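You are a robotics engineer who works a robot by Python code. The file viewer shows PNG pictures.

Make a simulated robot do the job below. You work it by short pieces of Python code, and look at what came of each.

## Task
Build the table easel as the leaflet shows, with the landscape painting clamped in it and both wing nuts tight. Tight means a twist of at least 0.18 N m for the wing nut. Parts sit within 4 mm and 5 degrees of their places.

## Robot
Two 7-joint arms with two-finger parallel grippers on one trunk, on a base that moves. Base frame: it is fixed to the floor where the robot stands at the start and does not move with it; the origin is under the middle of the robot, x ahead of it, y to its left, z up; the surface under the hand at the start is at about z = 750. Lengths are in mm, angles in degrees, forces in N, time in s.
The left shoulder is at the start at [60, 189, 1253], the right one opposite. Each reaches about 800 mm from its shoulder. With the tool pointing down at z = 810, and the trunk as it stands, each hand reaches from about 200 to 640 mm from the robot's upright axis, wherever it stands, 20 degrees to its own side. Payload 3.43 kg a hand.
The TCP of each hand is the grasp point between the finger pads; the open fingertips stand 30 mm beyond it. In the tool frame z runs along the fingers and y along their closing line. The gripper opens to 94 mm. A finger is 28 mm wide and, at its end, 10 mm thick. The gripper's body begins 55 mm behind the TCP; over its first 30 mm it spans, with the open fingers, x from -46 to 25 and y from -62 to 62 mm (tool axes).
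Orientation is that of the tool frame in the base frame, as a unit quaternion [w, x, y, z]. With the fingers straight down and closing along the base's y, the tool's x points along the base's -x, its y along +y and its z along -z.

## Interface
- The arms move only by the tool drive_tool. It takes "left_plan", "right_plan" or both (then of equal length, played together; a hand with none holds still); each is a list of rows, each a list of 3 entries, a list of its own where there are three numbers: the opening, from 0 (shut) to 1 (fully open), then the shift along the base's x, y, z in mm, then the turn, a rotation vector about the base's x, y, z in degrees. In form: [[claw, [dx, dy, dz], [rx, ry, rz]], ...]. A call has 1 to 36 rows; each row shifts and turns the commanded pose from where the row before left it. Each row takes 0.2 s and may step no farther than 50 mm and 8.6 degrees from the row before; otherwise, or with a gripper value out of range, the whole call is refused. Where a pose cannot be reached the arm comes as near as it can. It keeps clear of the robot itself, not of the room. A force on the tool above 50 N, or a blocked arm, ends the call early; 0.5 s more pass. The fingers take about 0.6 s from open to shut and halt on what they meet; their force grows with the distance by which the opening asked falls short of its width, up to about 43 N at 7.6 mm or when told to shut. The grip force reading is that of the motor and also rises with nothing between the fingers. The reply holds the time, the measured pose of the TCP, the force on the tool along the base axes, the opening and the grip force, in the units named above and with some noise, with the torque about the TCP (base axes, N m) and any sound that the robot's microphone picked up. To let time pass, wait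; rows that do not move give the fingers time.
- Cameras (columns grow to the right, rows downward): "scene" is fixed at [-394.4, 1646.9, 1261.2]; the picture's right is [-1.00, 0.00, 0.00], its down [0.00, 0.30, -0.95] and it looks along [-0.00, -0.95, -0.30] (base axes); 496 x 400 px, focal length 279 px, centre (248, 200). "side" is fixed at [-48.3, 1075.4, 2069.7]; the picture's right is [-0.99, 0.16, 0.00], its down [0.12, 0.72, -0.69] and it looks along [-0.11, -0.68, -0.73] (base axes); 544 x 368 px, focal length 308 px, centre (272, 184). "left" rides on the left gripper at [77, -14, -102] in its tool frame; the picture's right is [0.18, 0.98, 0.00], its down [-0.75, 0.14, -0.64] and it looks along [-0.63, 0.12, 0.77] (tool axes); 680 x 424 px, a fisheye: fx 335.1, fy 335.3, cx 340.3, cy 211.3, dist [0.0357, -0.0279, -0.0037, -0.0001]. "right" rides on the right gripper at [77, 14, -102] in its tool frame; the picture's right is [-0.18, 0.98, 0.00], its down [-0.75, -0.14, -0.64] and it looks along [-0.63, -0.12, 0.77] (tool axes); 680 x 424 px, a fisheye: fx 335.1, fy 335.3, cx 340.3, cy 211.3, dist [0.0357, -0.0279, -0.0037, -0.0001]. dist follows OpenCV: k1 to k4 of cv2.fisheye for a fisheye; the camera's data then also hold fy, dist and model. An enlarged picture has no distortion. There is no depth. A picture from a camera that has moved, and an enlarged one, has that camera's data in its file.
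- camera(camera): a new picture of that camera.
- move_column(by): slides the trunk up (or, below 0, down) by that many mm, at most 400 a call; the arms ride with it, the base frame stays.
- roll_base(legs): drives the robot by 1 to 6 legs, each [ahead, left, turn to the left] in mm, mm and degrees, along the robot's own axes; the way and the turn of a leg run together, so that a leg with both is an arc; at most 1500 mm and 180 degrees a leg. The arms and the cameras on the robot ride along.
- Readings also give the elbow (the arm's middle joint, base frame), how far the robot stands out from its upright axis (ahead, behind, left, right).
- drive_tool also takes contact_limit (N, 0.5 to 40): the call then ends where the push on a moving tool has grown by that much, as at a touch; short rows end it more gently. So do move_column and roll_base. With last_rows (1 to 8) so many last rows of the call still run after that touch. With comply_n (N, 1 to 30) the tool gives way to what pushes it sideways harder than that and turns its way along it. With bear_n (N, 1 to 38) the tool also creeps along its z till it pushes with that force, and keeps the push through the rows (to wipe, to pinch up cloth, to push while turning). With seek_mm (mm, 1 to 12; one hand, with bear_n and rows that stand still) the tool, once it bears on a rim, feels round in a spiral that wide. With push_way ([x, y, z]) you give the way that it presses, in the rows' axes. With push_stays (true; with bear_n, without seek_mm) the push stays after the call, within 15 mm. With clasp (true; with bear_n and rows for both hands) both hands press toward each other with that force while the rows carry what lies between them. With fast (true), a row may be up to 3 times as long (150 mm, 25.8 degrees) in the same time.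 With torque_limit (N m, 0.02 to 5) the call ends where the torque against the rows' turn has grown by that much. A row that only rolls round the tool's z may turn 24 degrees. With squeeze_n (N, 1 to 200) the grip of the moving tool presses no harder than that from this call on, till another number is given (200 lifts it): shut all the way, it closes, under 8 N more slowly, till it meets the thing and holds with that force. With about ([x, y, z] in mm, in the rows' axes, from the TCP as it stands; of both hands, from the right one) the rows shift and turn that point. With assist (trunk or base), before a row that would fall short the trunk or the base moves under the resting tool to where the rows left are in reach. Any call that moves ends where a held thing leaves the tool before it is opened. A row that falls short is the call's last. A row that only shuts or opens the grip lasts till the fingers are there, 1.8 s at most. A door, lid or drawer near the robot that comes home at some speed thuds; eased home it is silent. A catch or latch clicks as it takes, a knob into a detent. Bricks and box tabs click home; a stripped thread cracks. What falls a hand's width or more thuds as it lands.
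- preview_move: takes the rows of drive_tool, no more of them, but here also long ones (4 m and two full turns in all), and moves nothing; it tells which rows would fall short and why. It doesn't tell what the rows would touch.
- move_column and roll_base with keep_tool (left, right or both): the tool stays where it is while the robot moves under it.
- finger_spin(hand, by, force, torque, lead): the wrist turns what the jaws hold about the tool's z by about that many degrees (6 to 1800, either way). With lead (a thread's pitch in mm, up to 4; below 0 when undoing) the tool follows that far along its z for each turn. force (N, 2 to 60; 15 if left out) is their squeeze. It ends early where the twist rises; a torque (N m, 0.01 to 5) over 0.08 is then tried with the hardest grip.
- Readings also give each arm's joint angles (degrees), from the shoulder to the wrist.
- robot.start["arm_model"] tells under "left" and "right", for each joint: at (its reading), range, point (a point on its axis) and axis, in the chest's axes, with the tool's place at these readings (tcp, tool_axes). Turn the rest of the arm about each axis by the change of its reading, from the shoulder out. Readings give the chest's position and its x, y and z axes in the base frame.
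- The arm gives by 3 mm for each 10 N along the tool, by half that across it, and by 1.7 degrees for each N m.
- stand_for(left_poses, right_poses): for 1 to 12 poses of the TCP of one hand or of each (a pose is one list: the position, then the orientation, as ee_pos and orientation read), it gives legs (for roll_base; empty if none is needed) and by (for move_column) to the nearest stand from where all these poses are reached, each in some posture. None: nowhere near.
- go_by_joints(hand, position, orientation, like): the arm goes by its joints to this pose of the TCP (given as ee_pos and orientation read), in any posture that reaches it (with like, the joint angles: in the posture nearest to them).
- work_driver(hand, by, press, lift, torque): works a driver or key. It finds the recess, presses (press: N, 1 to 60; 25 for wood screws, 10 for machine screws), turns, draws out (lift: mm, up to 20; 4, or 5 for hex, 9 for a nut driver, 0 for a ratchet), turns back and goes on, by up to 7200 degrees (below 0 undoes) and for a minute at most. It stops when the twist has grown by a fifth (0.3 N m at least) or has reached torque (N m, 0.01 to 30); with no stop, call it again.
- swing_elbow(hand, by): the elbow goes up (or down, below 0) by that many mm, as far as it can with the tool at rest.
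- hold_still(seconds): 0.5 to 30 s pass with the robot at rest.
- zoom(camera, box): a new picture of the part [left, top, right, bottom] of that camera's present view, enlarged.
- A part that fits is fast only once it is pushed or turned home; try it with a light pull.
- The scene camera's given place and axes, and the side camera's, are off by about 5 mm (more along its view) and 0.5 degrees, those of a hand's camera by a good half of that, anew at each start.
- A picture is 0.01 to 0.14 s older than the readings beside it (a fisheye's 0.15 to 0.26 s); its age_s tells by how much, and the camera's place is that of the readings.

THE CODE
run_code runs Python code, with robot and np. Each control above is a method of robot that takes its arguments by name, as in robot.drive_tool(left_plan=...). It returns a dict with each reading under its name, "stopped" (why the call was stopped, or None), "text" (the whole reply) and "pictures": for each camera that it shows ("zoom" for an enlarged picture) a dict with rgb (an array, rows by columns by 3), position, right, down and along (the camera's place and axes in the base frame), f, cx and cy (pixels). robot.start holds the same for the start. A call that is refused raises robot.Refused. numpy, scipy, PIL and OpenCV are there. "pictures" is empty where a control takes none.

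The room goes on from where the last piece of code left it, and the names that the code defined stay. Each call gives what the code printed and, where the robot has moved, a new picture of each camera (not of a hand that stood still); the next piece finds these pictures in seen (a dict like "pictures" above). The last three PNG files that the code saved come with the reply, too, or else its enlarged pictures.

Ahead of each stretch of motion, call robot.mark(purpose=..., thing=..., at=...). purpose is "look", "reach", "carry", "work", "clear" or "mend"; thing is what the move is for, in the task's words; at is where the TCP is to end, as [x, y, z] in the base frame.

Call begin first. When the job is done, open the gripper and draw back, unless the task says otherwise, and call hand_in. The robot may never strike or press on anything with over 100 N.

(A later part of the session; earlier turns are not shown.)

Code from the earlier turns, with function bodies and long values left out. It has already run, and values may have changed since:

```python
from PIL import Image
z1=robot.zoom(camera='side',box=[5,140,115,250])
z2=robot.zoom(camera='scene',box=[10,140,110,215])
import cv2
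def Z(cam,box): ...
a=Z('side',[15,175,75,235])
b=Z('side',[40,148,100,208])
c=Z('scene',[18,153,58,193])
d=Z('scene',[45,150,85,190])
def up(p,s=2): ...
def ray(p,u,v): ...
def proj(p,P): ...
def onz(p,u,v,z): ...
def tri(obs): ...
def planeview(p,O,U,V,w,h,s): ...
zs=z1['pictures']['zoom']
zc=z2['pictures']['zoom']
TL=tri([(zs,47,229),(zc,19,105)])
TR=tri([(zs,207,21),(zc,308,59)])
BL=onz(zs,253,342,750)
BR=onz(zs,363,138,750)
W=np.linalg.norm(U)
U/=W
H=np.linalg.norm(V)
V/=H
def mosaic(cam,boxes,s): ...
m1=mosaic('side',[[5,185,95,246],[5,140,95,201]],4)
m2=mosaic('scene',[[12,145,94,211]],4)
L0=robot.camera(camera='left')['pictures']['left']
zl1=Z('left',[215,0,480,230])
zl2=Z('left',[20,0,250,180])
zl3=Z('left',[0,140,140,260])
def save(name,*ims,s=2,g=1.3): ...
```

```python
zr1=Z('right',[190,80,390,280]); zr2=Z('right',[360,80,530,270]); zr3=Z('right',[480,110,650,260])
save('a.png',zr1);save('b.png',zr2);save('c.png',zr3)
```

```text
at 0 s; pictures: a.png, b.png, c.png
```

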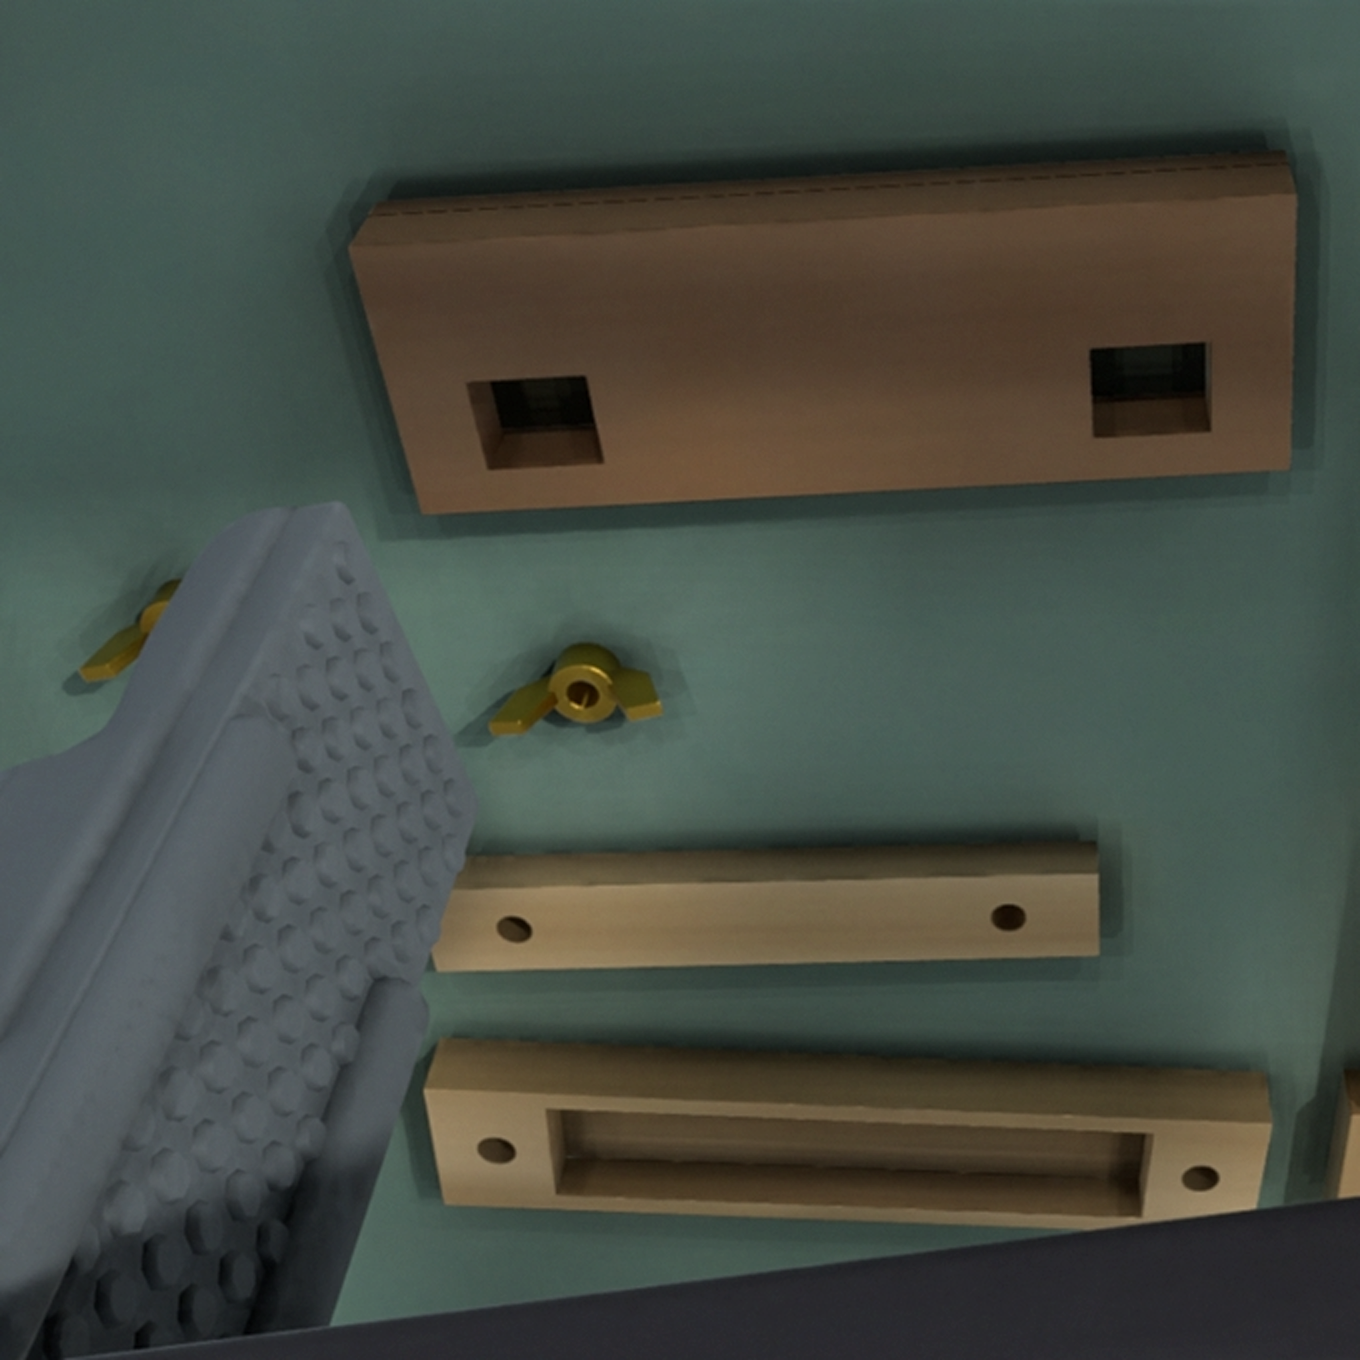

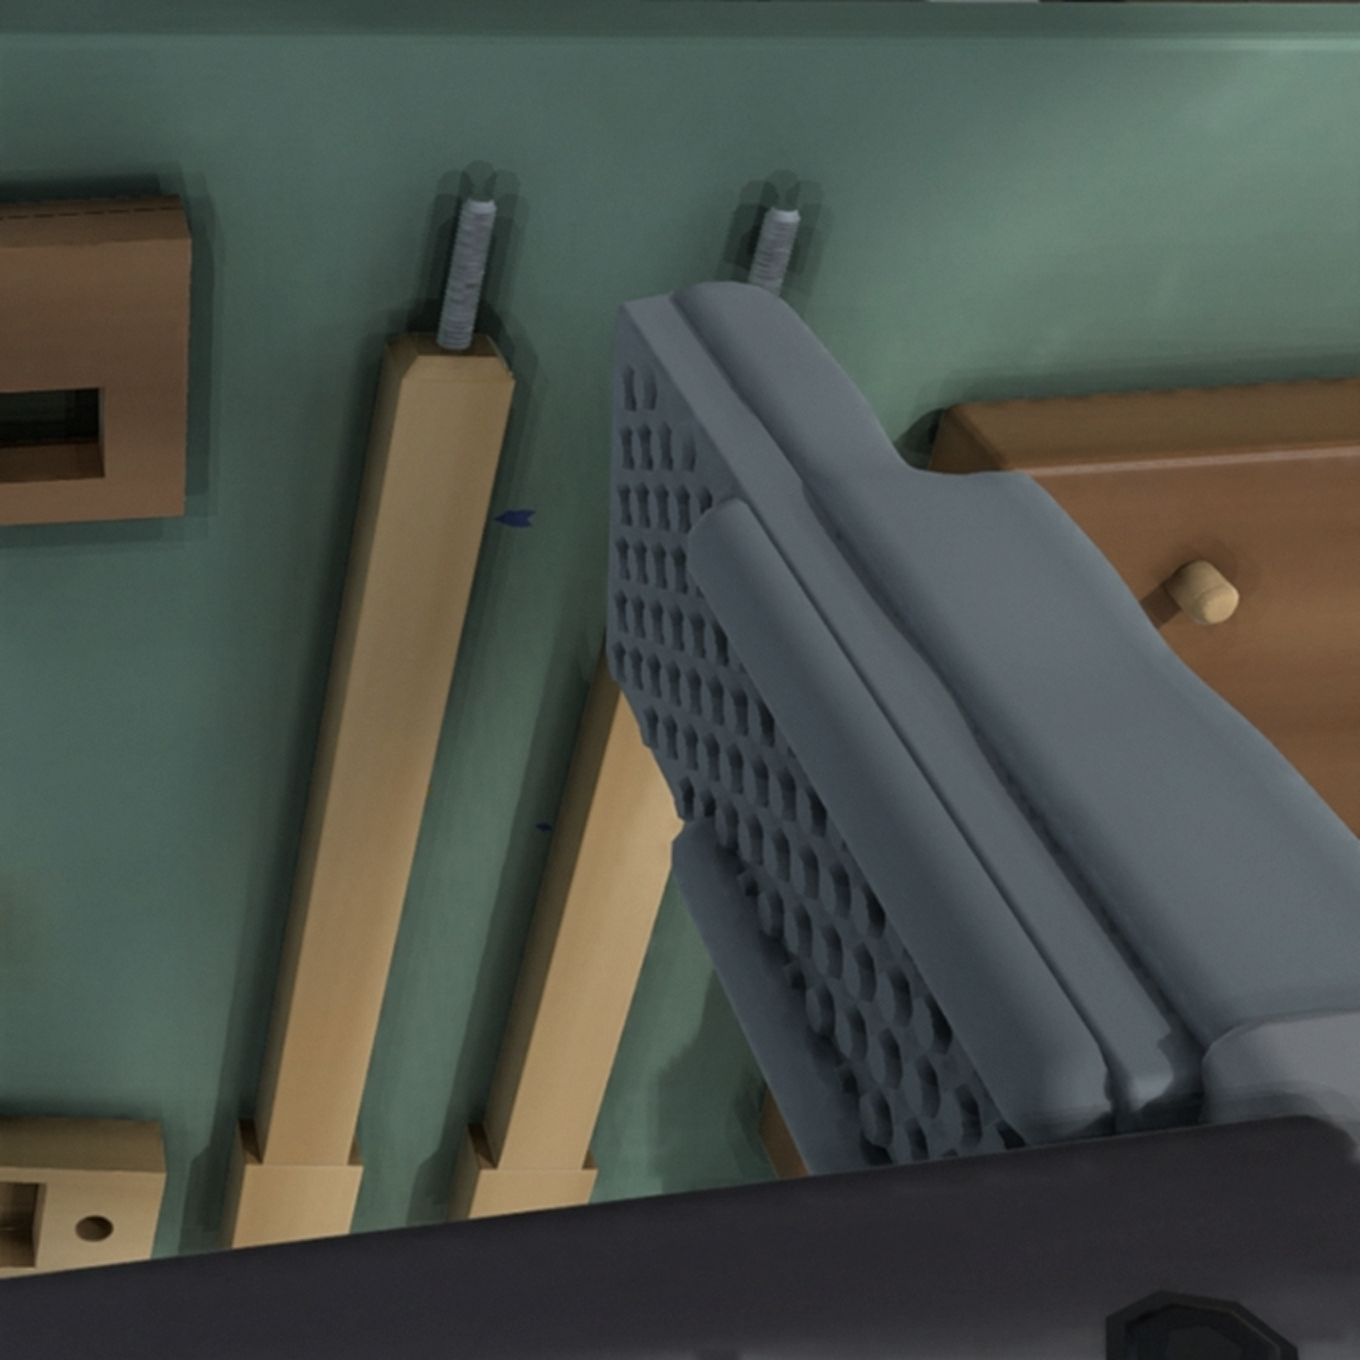

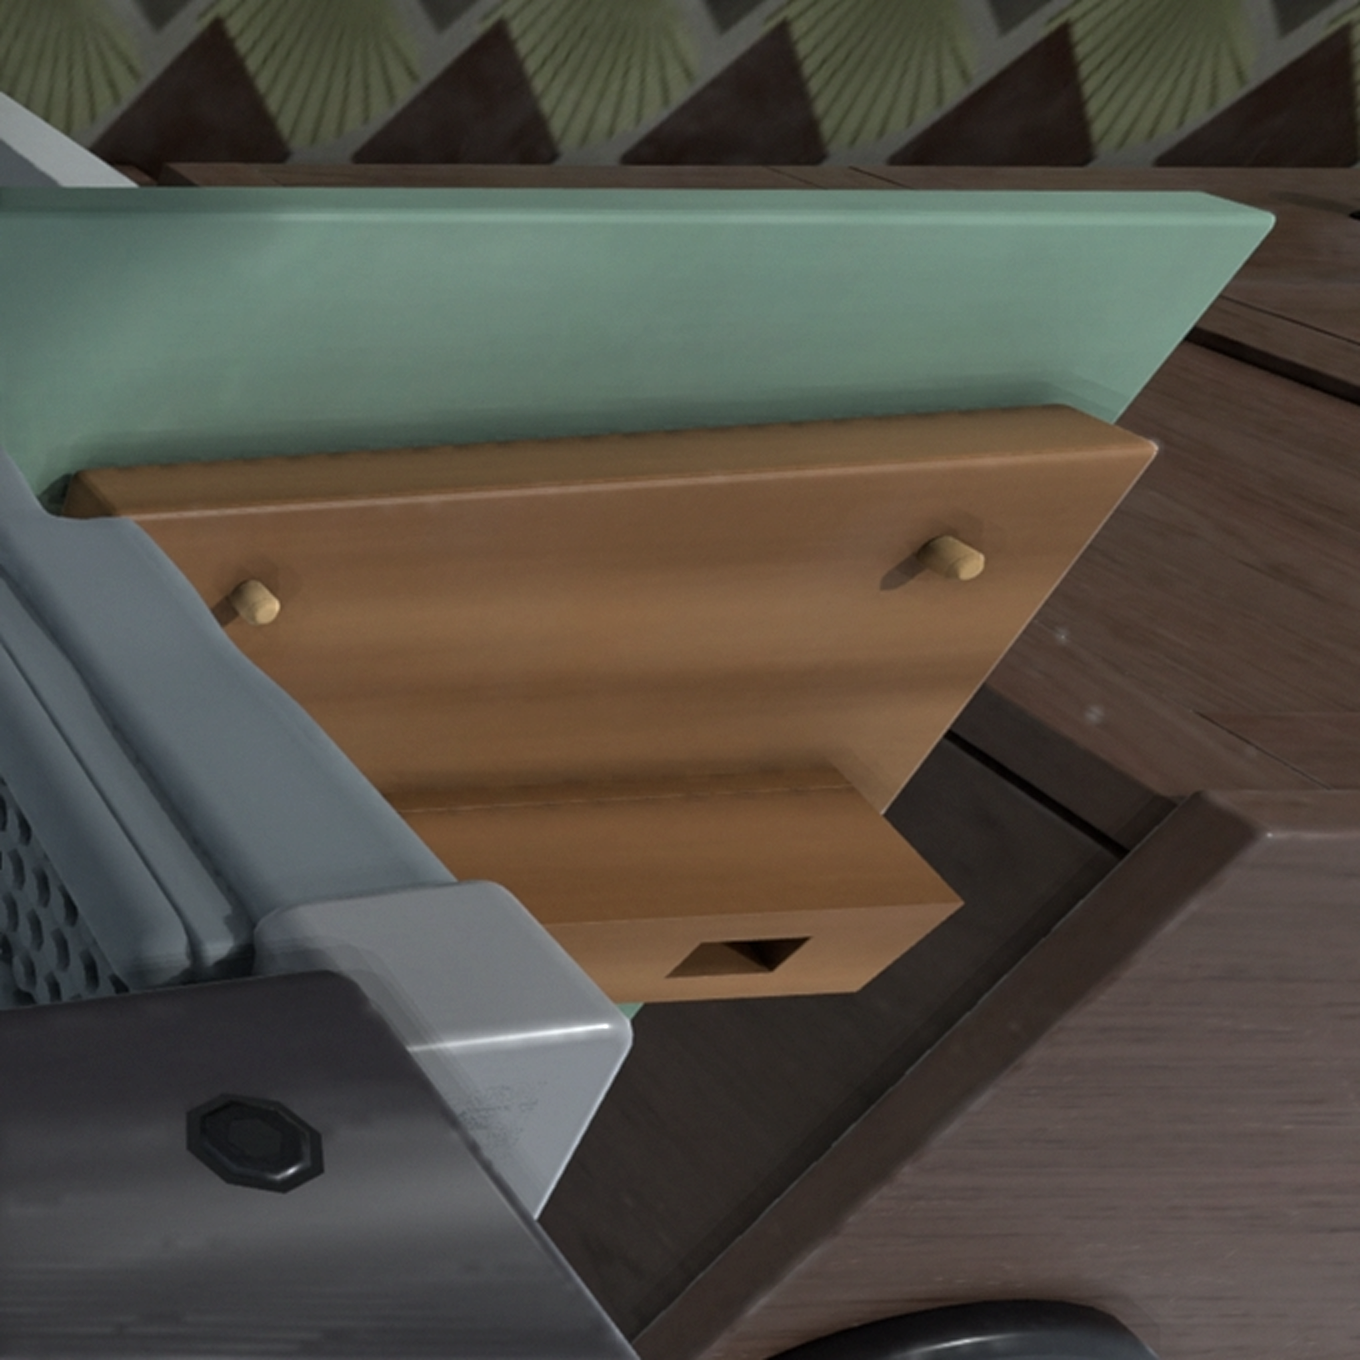

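```python
np.set_printoptions(precision=1,suppress=True,linewidth=160)
def T(name,*obs,s=2):
    X,e=tri([(p,u/s,v/s) for p,u,v in obs]); print(name,X,np.round(e,1)); return X
T('peg1',(zl1,371,375),(zr3,262,607)); T('peg2',(zl1,1035,598),(zr3,968,565))
T('baseFL',(zl1,1208,542),(zr3,1158,447)); T('tableFL',(zl1,1349,368),(zr3,1276,216))
T('blkFL',(zl1,980,950),(zr3,963,903)); T('blkBL',(zl1,920,1053),(zr3,861,991))
for a_,b_ in zip([(757,930),(858,957),(836,998),(738,973)],[(704,942),(813,937),(773,972),(665,978)]): T('hole2',(zl1,*a_),(zr3,*b_))
T('tray1',(zl3,537,92),(zr1,496,1151));T('tray2',(zl3,1260,352),(zr1,1200,1179))
T('trayc',(zl3,1315,310),(zr1,1272,1122)); T('trayc',(zl3,492,141),(zr1,444,1204))
T('top1',(zl2,576,982),(zr1,514,929));T('top2',(zl2,826,1064),(zr1,1008,917))
for a_,b_ in zip([(362,471),(878,682),(902,845),(448,680)],[(350,246),(1297,193),(1290,469),(422,515)]): T('clamp',(zl2,*a_),(zr1,*b_))
T('nut1',(zl2,590,853),(zr1,583,693))
T('stud1',(zl2,1031,745),(zr2,481,203));T('stud2',(zl2,1157,813),(zr2,785,213))
T('sh1',(zl2,990,1218),(zr2,243,1163));T('sh1',(zl2,1040,1234),(zr2,362,1165))
T('paint',(zl2,1080,941),(zr2,516,518))
```

```text
peg1 [467.2 -58.9 788.8] [0.5 0.5]
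peg2 [485.9 109.5 790.1] [0.7 0.7]
baseFL [467.7 151.5 778.5] [0.9 0.9]
tableFL [427.9 181.3 748.2] [1. 1.]
blkFL [565.5 115.6 828.8] [0.8 0.8]
blkBL [604.5 112.6 822.3] [0.8 0.8]
hole2 [570.8  56.1 827.2] [0. 0.]
hole2 [574.4  84.8 826.6] [0.4 0.4]
hole2 [590.   83.3 823.8] [0.6 0.6]
hole2 [587.   54.6 823.9] [0.5 0.5]
tray1 [ 574.  -443.8  768.4] [0.4 0.4]
tray2 [ 615.3 -278.4  768.4] [0.5 0.5]
trayc [ 598.5 -258.9  768.7] [0.4 0.4]
trayc [ 590.1 -463.4  768. ] [0.3 0.3]
top1 [ 512.3 -418.2  762.9] [0.1 0.1]
top2 [ 529.1 -309.4  763.1] [0.2 0.2]
clamp [ 355.2 -388.7  772.9] [0.4 0.4]
clamp [ 375.3 -230.3  773.4] [0.1 0.1]
clamp [ 425.7 -236.6  772.8] [0.2 0.2]
clamp [ 405.9 -395.8  772.6] [0.3 0.3]
nut1 [ 455.9 -383.4  761.1] [0.1 0.1]
stud1 [ 382.7 -180.4  761.1] [0.6 0.6]
stud2 [ 394.4 -129.6  760.6] [0.3 0.3]
sh1 [ 601.8 -240.8  766. ] [0.3 0.3]
sh1 [ 607.4 -212.9  766. ] [0.6 0.6]
paint [ 449.8 -173.1  751.5] [0.2 0.2]
at 0 s; pictures: none, as the robot has not moved
```

```python
zs2=Z('scene',[40,170,240,330]); zs3=Z('side',[60,130,290,310]); zr4=Z('right',[130,0,560,110])
save('a.png',zs2,s=3,g=1.6);save('b.png',zs3,s=3,g=1.6);save('c.png',zr4,g=1.6)
```

```text
at 0 s; pictures: a.png, b.png, c.png
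```

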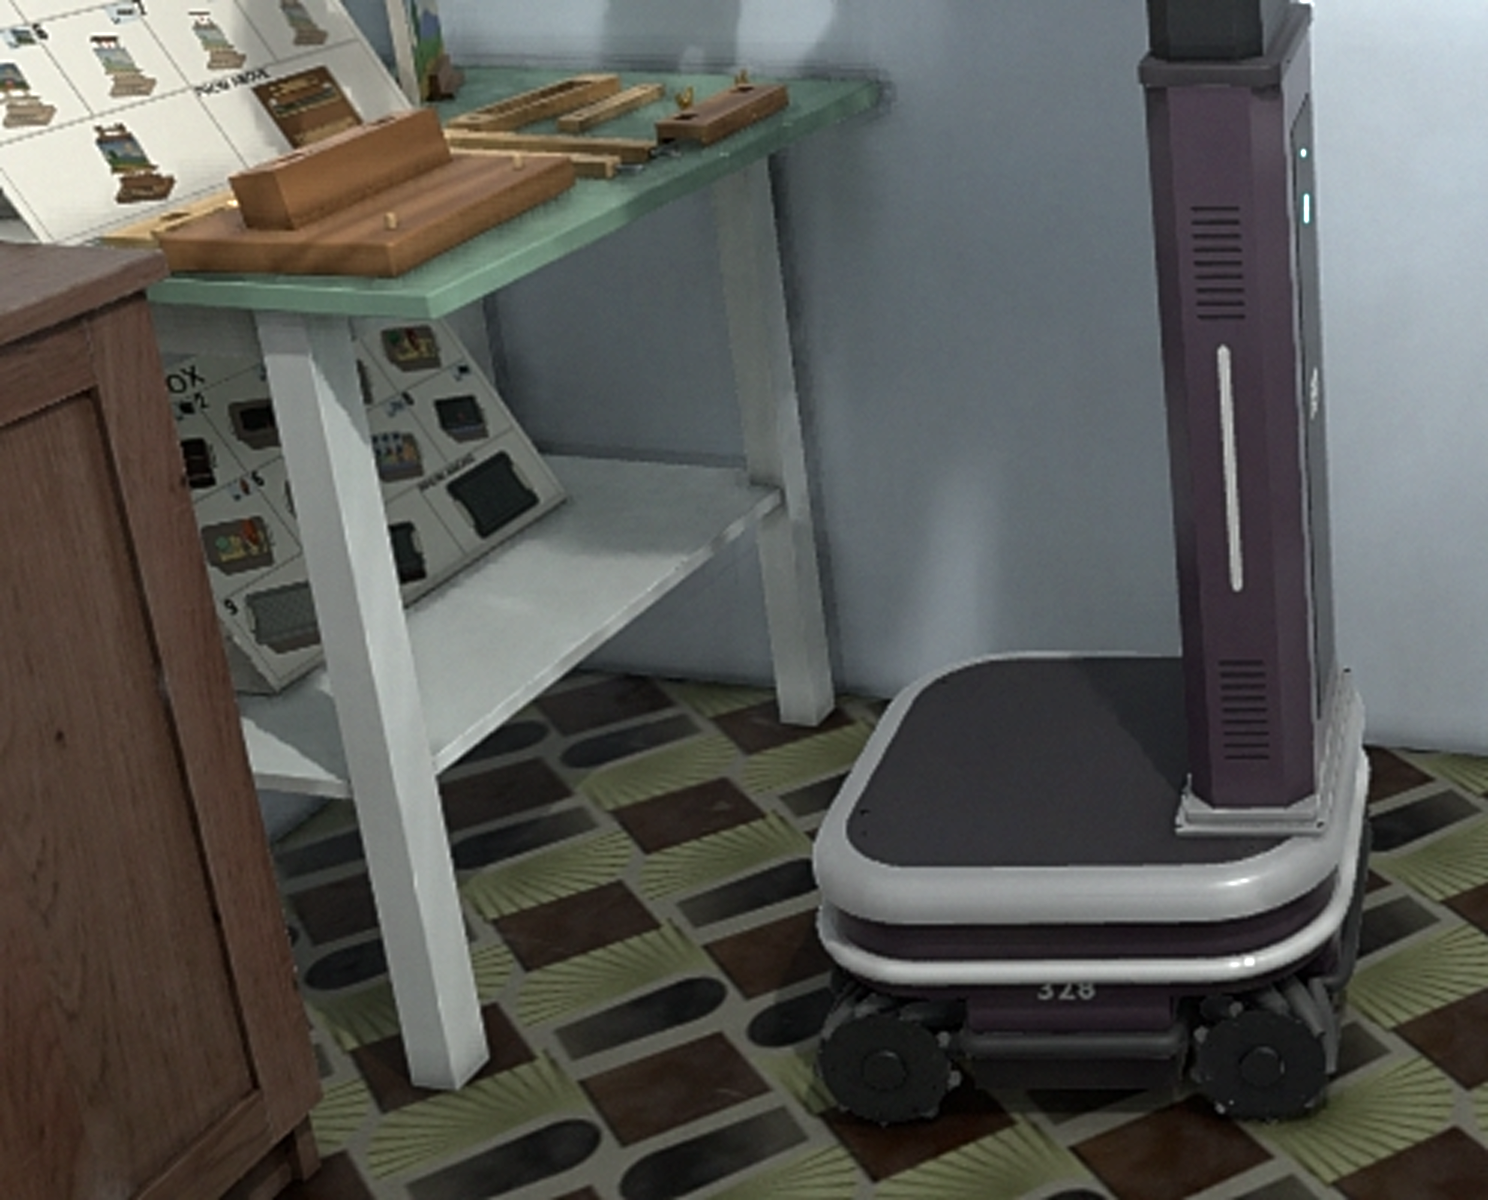

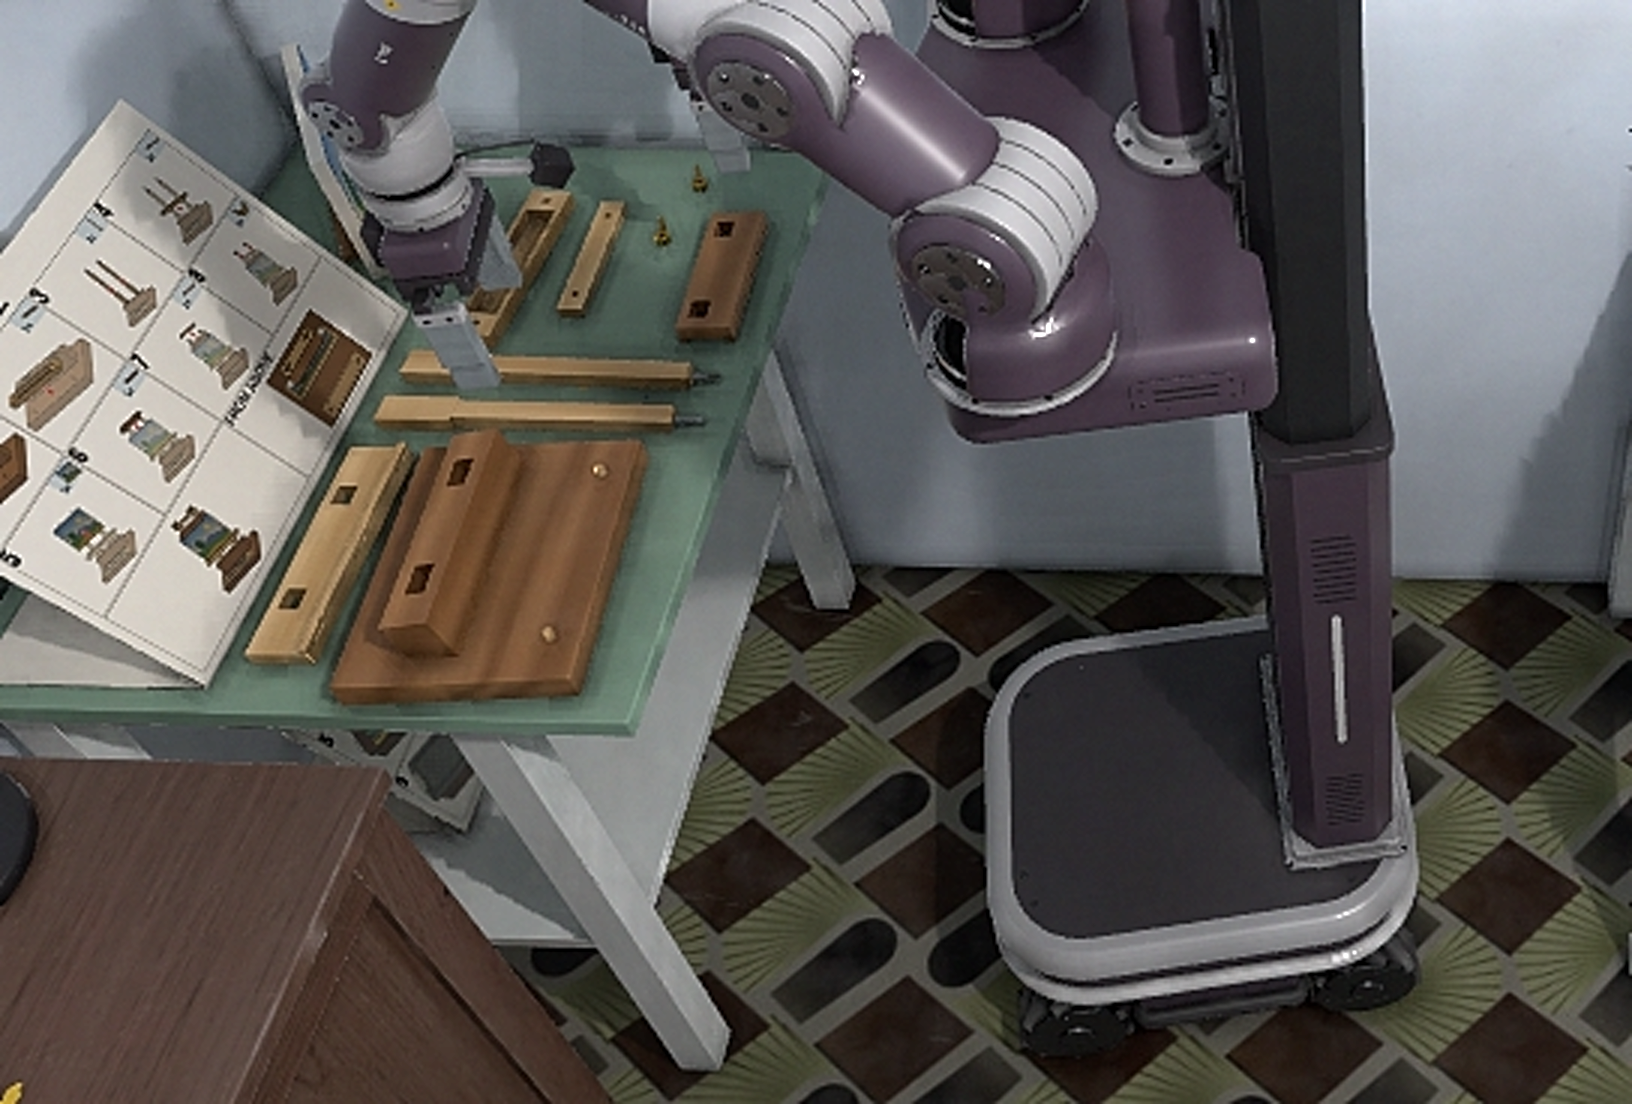

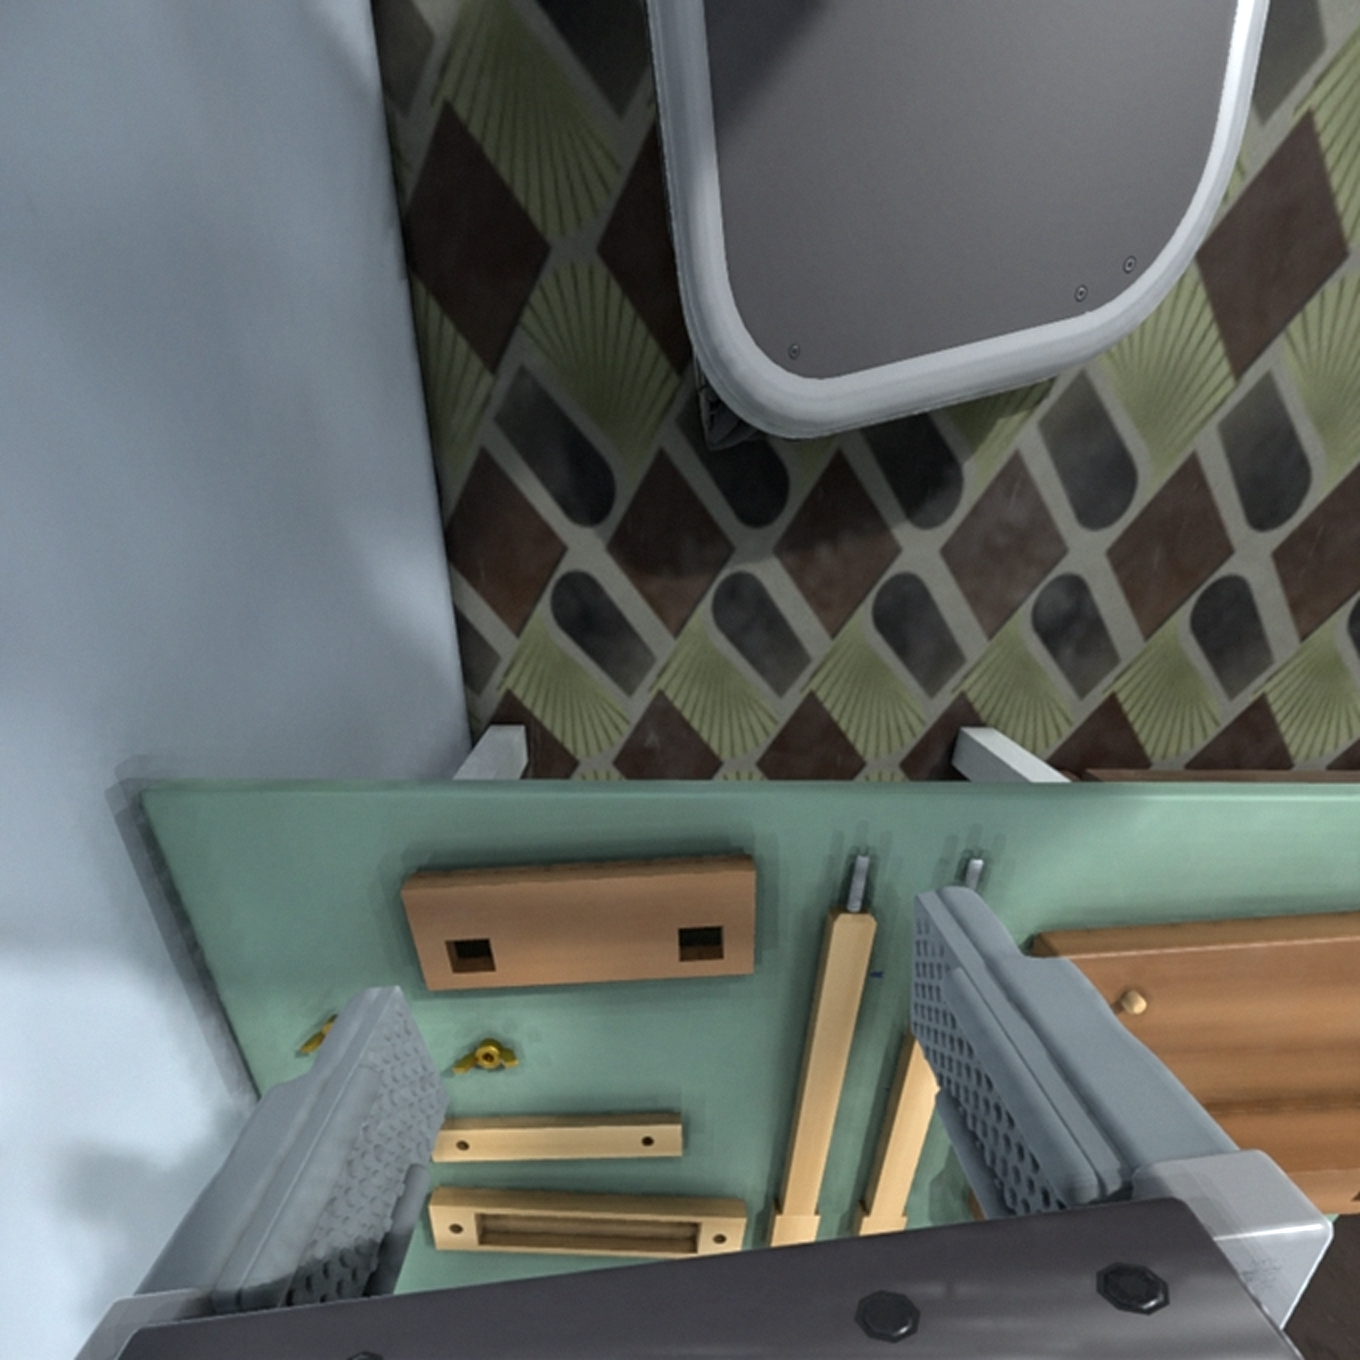

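```python
print('legR',onz(zr4,492/2,727/2,0),onz(zr4,524/2,727/2,0),'legL',onz(zr4,961/2,729/2,0),onz(zr4,993/2,729/2,0))
print('wall',onz(zr4,370/2,0,0),onz(zr4,470/2,740/2,0),'tableFR',onz(zr4,142/2,793/2,750))
print('legL scene',onz(zs2,457/3,1090/3,0),onz(zs2,490/3,1060/3,0))
print('cab',tri([(zs2,165/3,255/3),(zs3,388/3,770/3)]),T('cab',(zr3,1268,833),(zs3,388*2/3,770*2/3)))
print('shelf',tri([(zs2,440/3,760/3),(zs3,655/3,905/3)]))
print('rob front',onz(zr4,900/2,418/2,220),onz(zr4,715/2,445/2,60))
def top(p,z,x0,x1,y0,y1,s=3,grid=50):
    # picture: up = +x, left = +y
    im=planeview(p,[x1,y1,z],[0,-1,0],[-1,0,0],y1-y0,x1-x0,s)
    im=np.clip(im*1.4,0,255).astype(np.uint8).copy()
    if grid:
        for x in range(int(np.ceil(x0/grid))*grid,int(x1)+1,grid):
            v=int((x1-x)*s); cv2.line(im,(0,v),(12,v),(255,255,0),1); cv2.putText(im,str(x),(14,v+4),0,0.45,(255,255,0),1)
        for y in range(int(np.ceil(y0/grid))*grid,int(y1)+1,grid):
            u=int((y1-y)*s); cv2.line(im,(u,0),(u,12),(255,255,0),1); cv2.putText(im,str(y),(u-15,26),0,0.45,(255,255,0),1)
    return im
Image.fromarray(top(L0,764,300,850,-620,220,s=2)).save('a.png')
zs4=Z('side',[70,185,160,246]); save('b.png',zs4,s=3)
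zs5=Z('side',[85,195,125,245]); save('c.png',zs5,s=3)
```

```text
legR [ 431.6 -503.2    0. ] [ 439.3 -462.3    0. ] legL [546.8  97.4   0. ] [554.5 138.5   0. ]
wall [-115.8 -427.3    0. ] [ 441.1 -536.5    0. ] tableFR [ 299.7 -493.4  750. ]
legL scene [546.1 150.8   0. ] [535.7 112.8   0. ]
cab [590.1 221.5 802.4] [4.5 4.5]
cab (array([605.7, 206. , 782.7]), [0.8177755117309407, 0.8177755117309382]) [590.1 221.5 802.4]
shelf (array([561.6,  66.8, 274.1]), [2.5859549814866583, 2.5859549814868164])
rob front [231.4 -37.5 220. ] [ 215.5 -184.    60. ]
at 0 s; pictures: a.png, b.png, c.png
```

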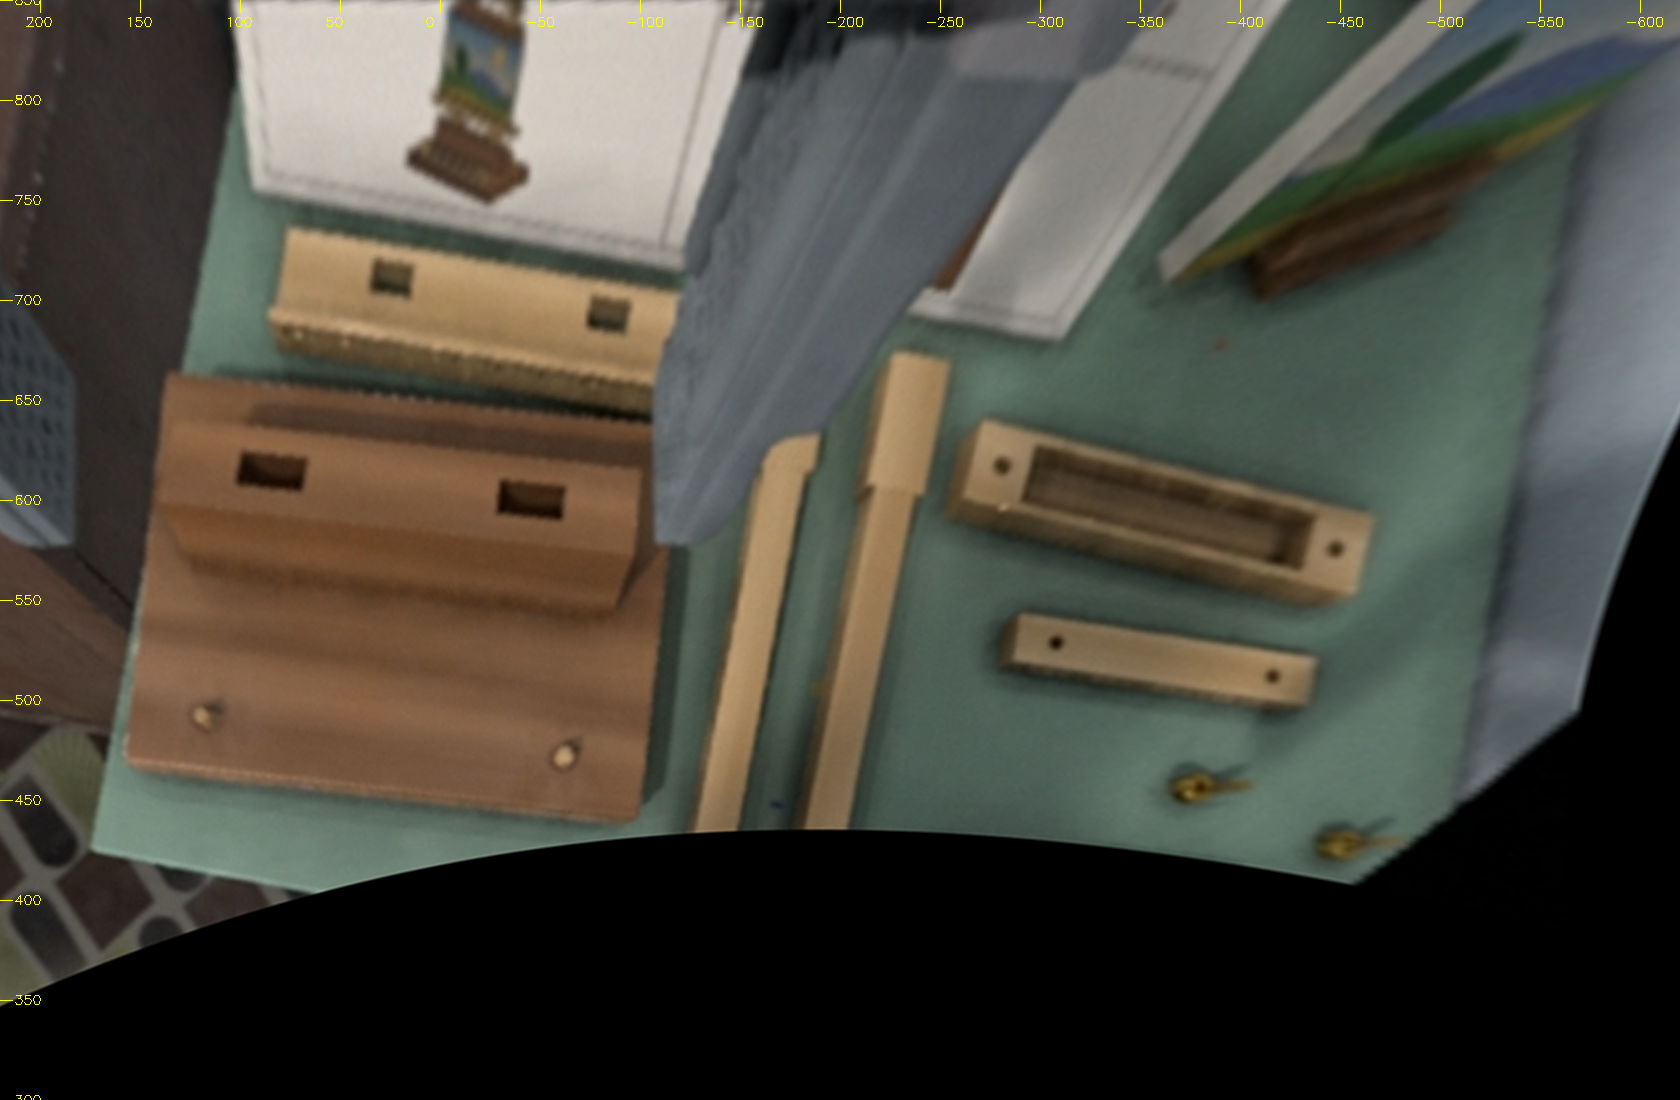

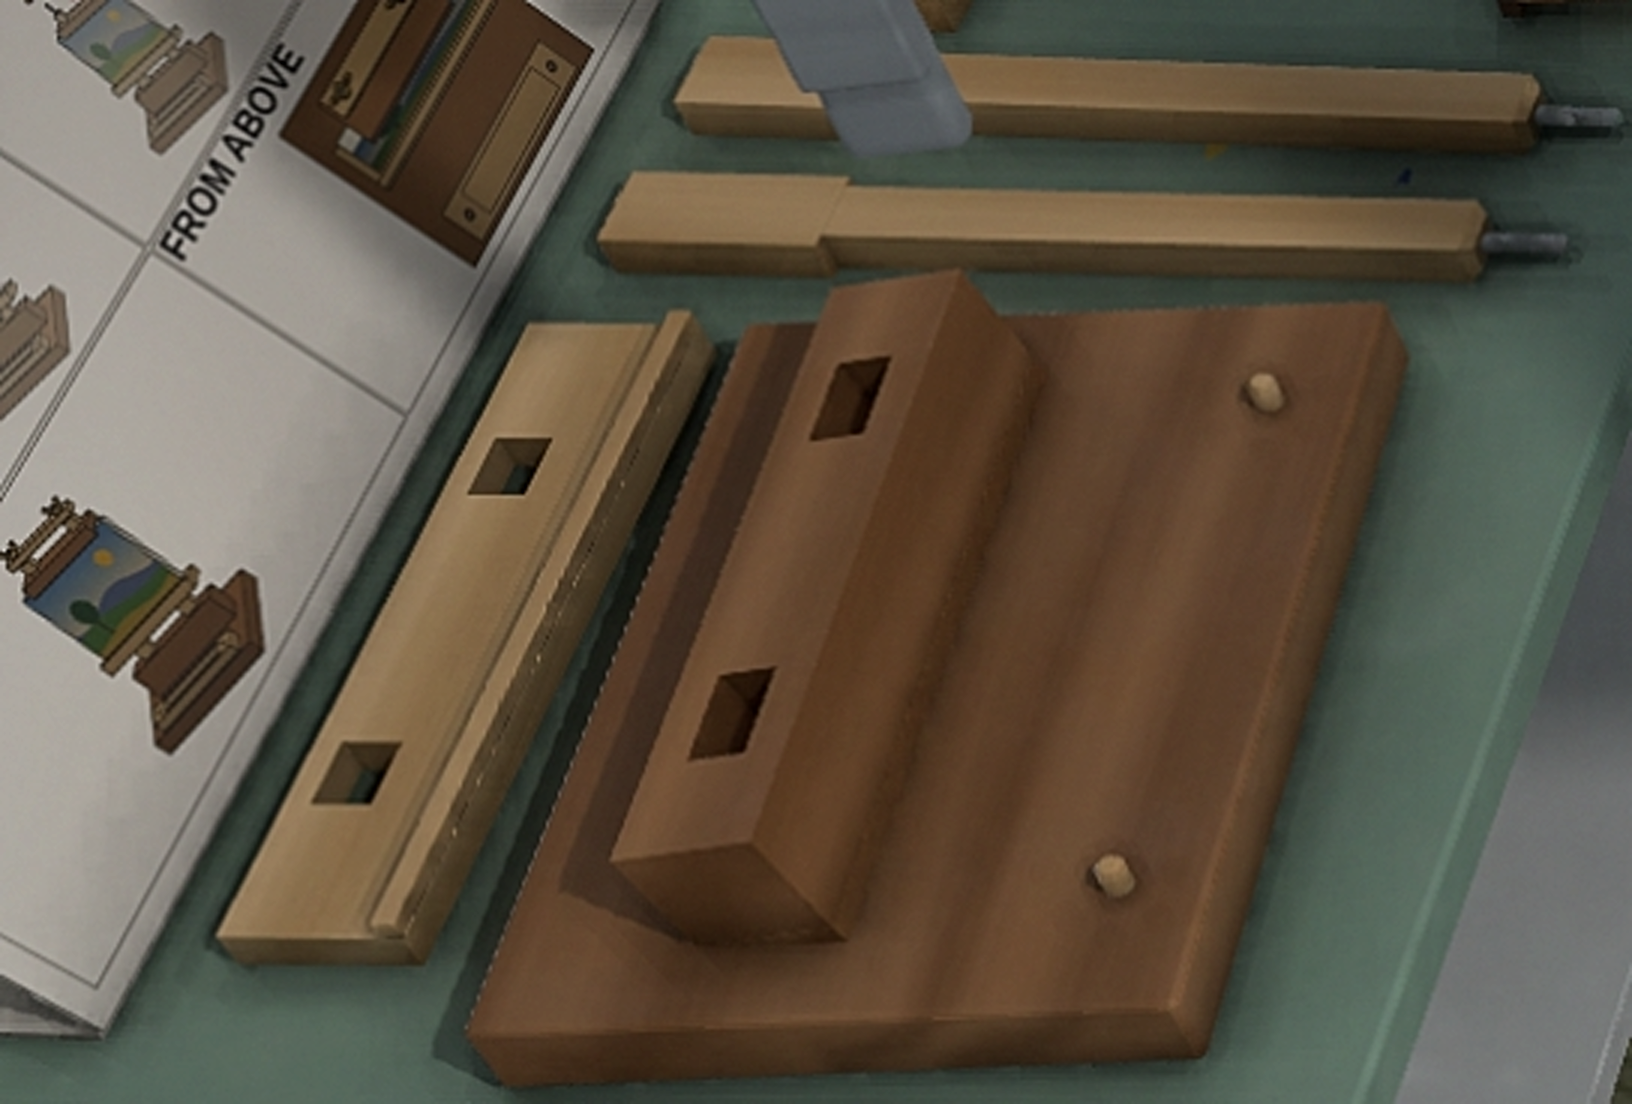

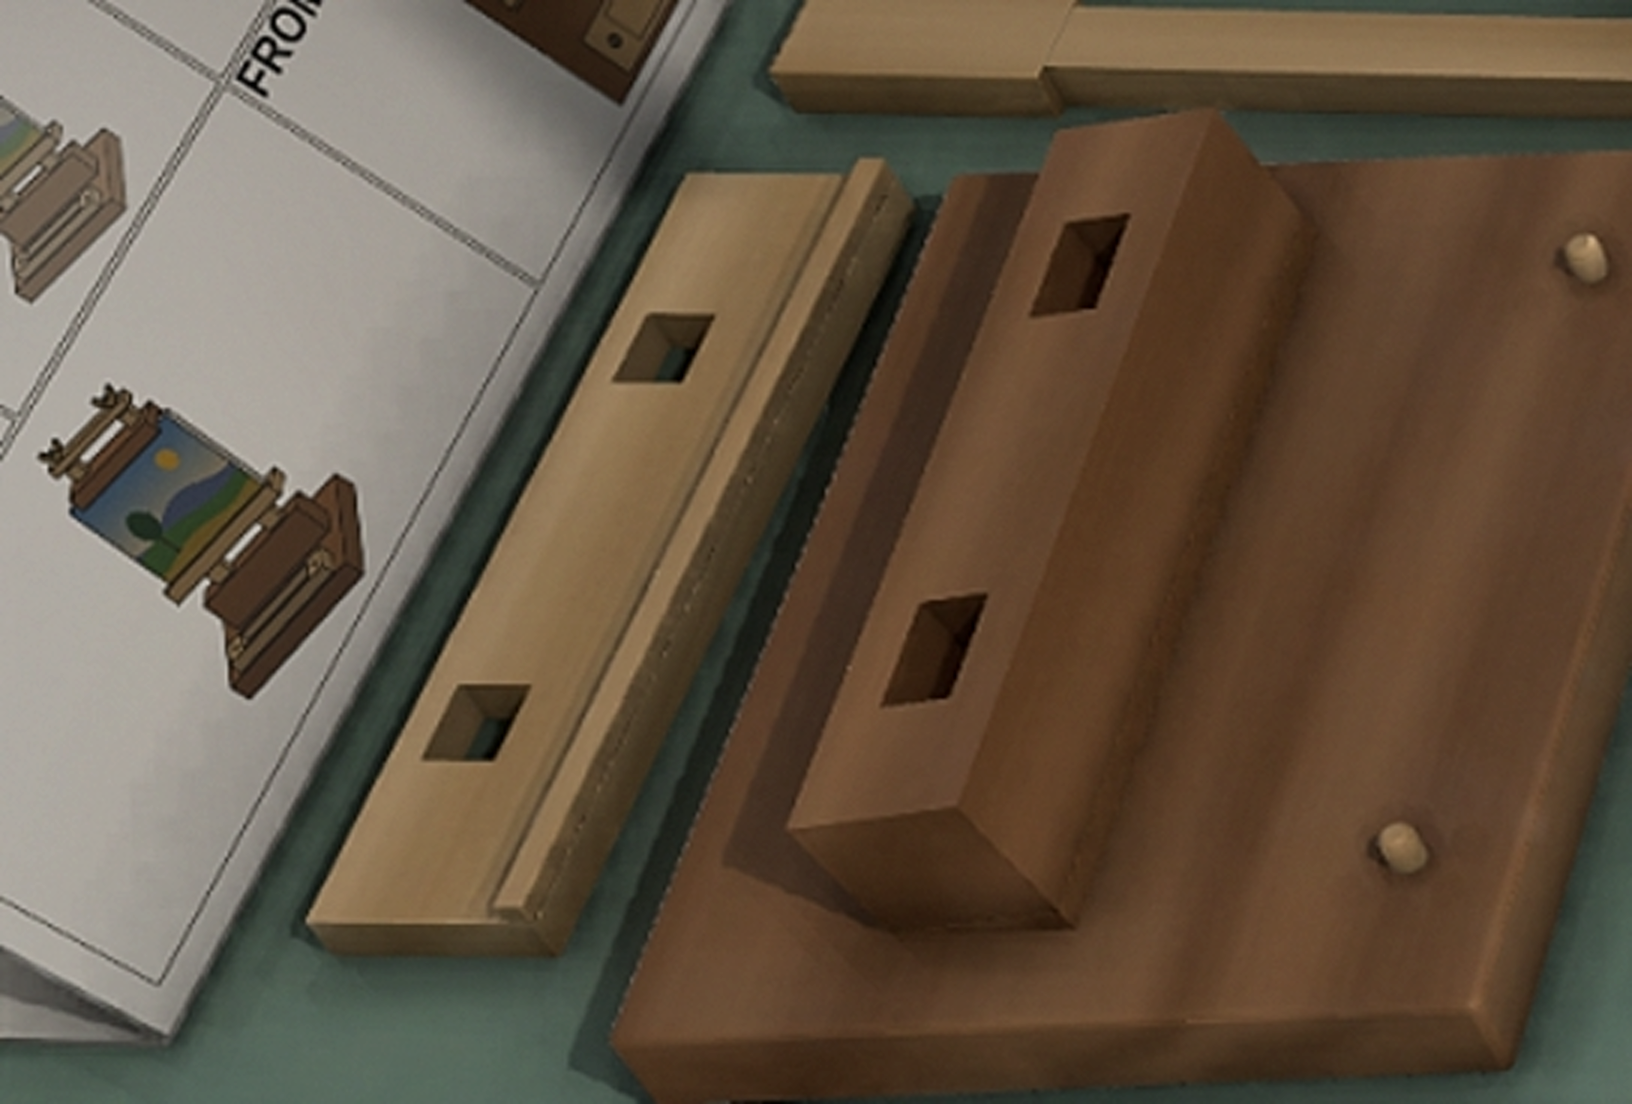

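```python
zs6=Z('side',[80,132,170,193]); zc6=Z('scene',[75,150,165,222]); zl4=Z('left',[120,0,240,180])
save('a.png',zs6,s=3);save('b.png',zc6,s=3);save('c.png',zl4,s=2)
for i in range(4):
    r=robot.camera(camera='right'); print(r.get('right_ee_pos'),r['pictures']['right']['position'],np.round(r['pictures']['right']['along']*1e4), list(r.keys()) if i==0 else '')
```

```text
None [ 241.2 -249.8 1110.7] [ 6307. -1165. -7673.] ['stopped', 'text', 'taken', 'pictures']
None [ 241.2 -249.8 1110.7] [ 6307. -1165. -7673.] 
None [ 241.2 -249.8 1110.7] [ 6307. -1165. -7673.] 
None [ 241.2 -249.8 1110.7] [ 6307. -1165. -7673.]
at 0 s; pictures: a.png, b.png, c.png
```

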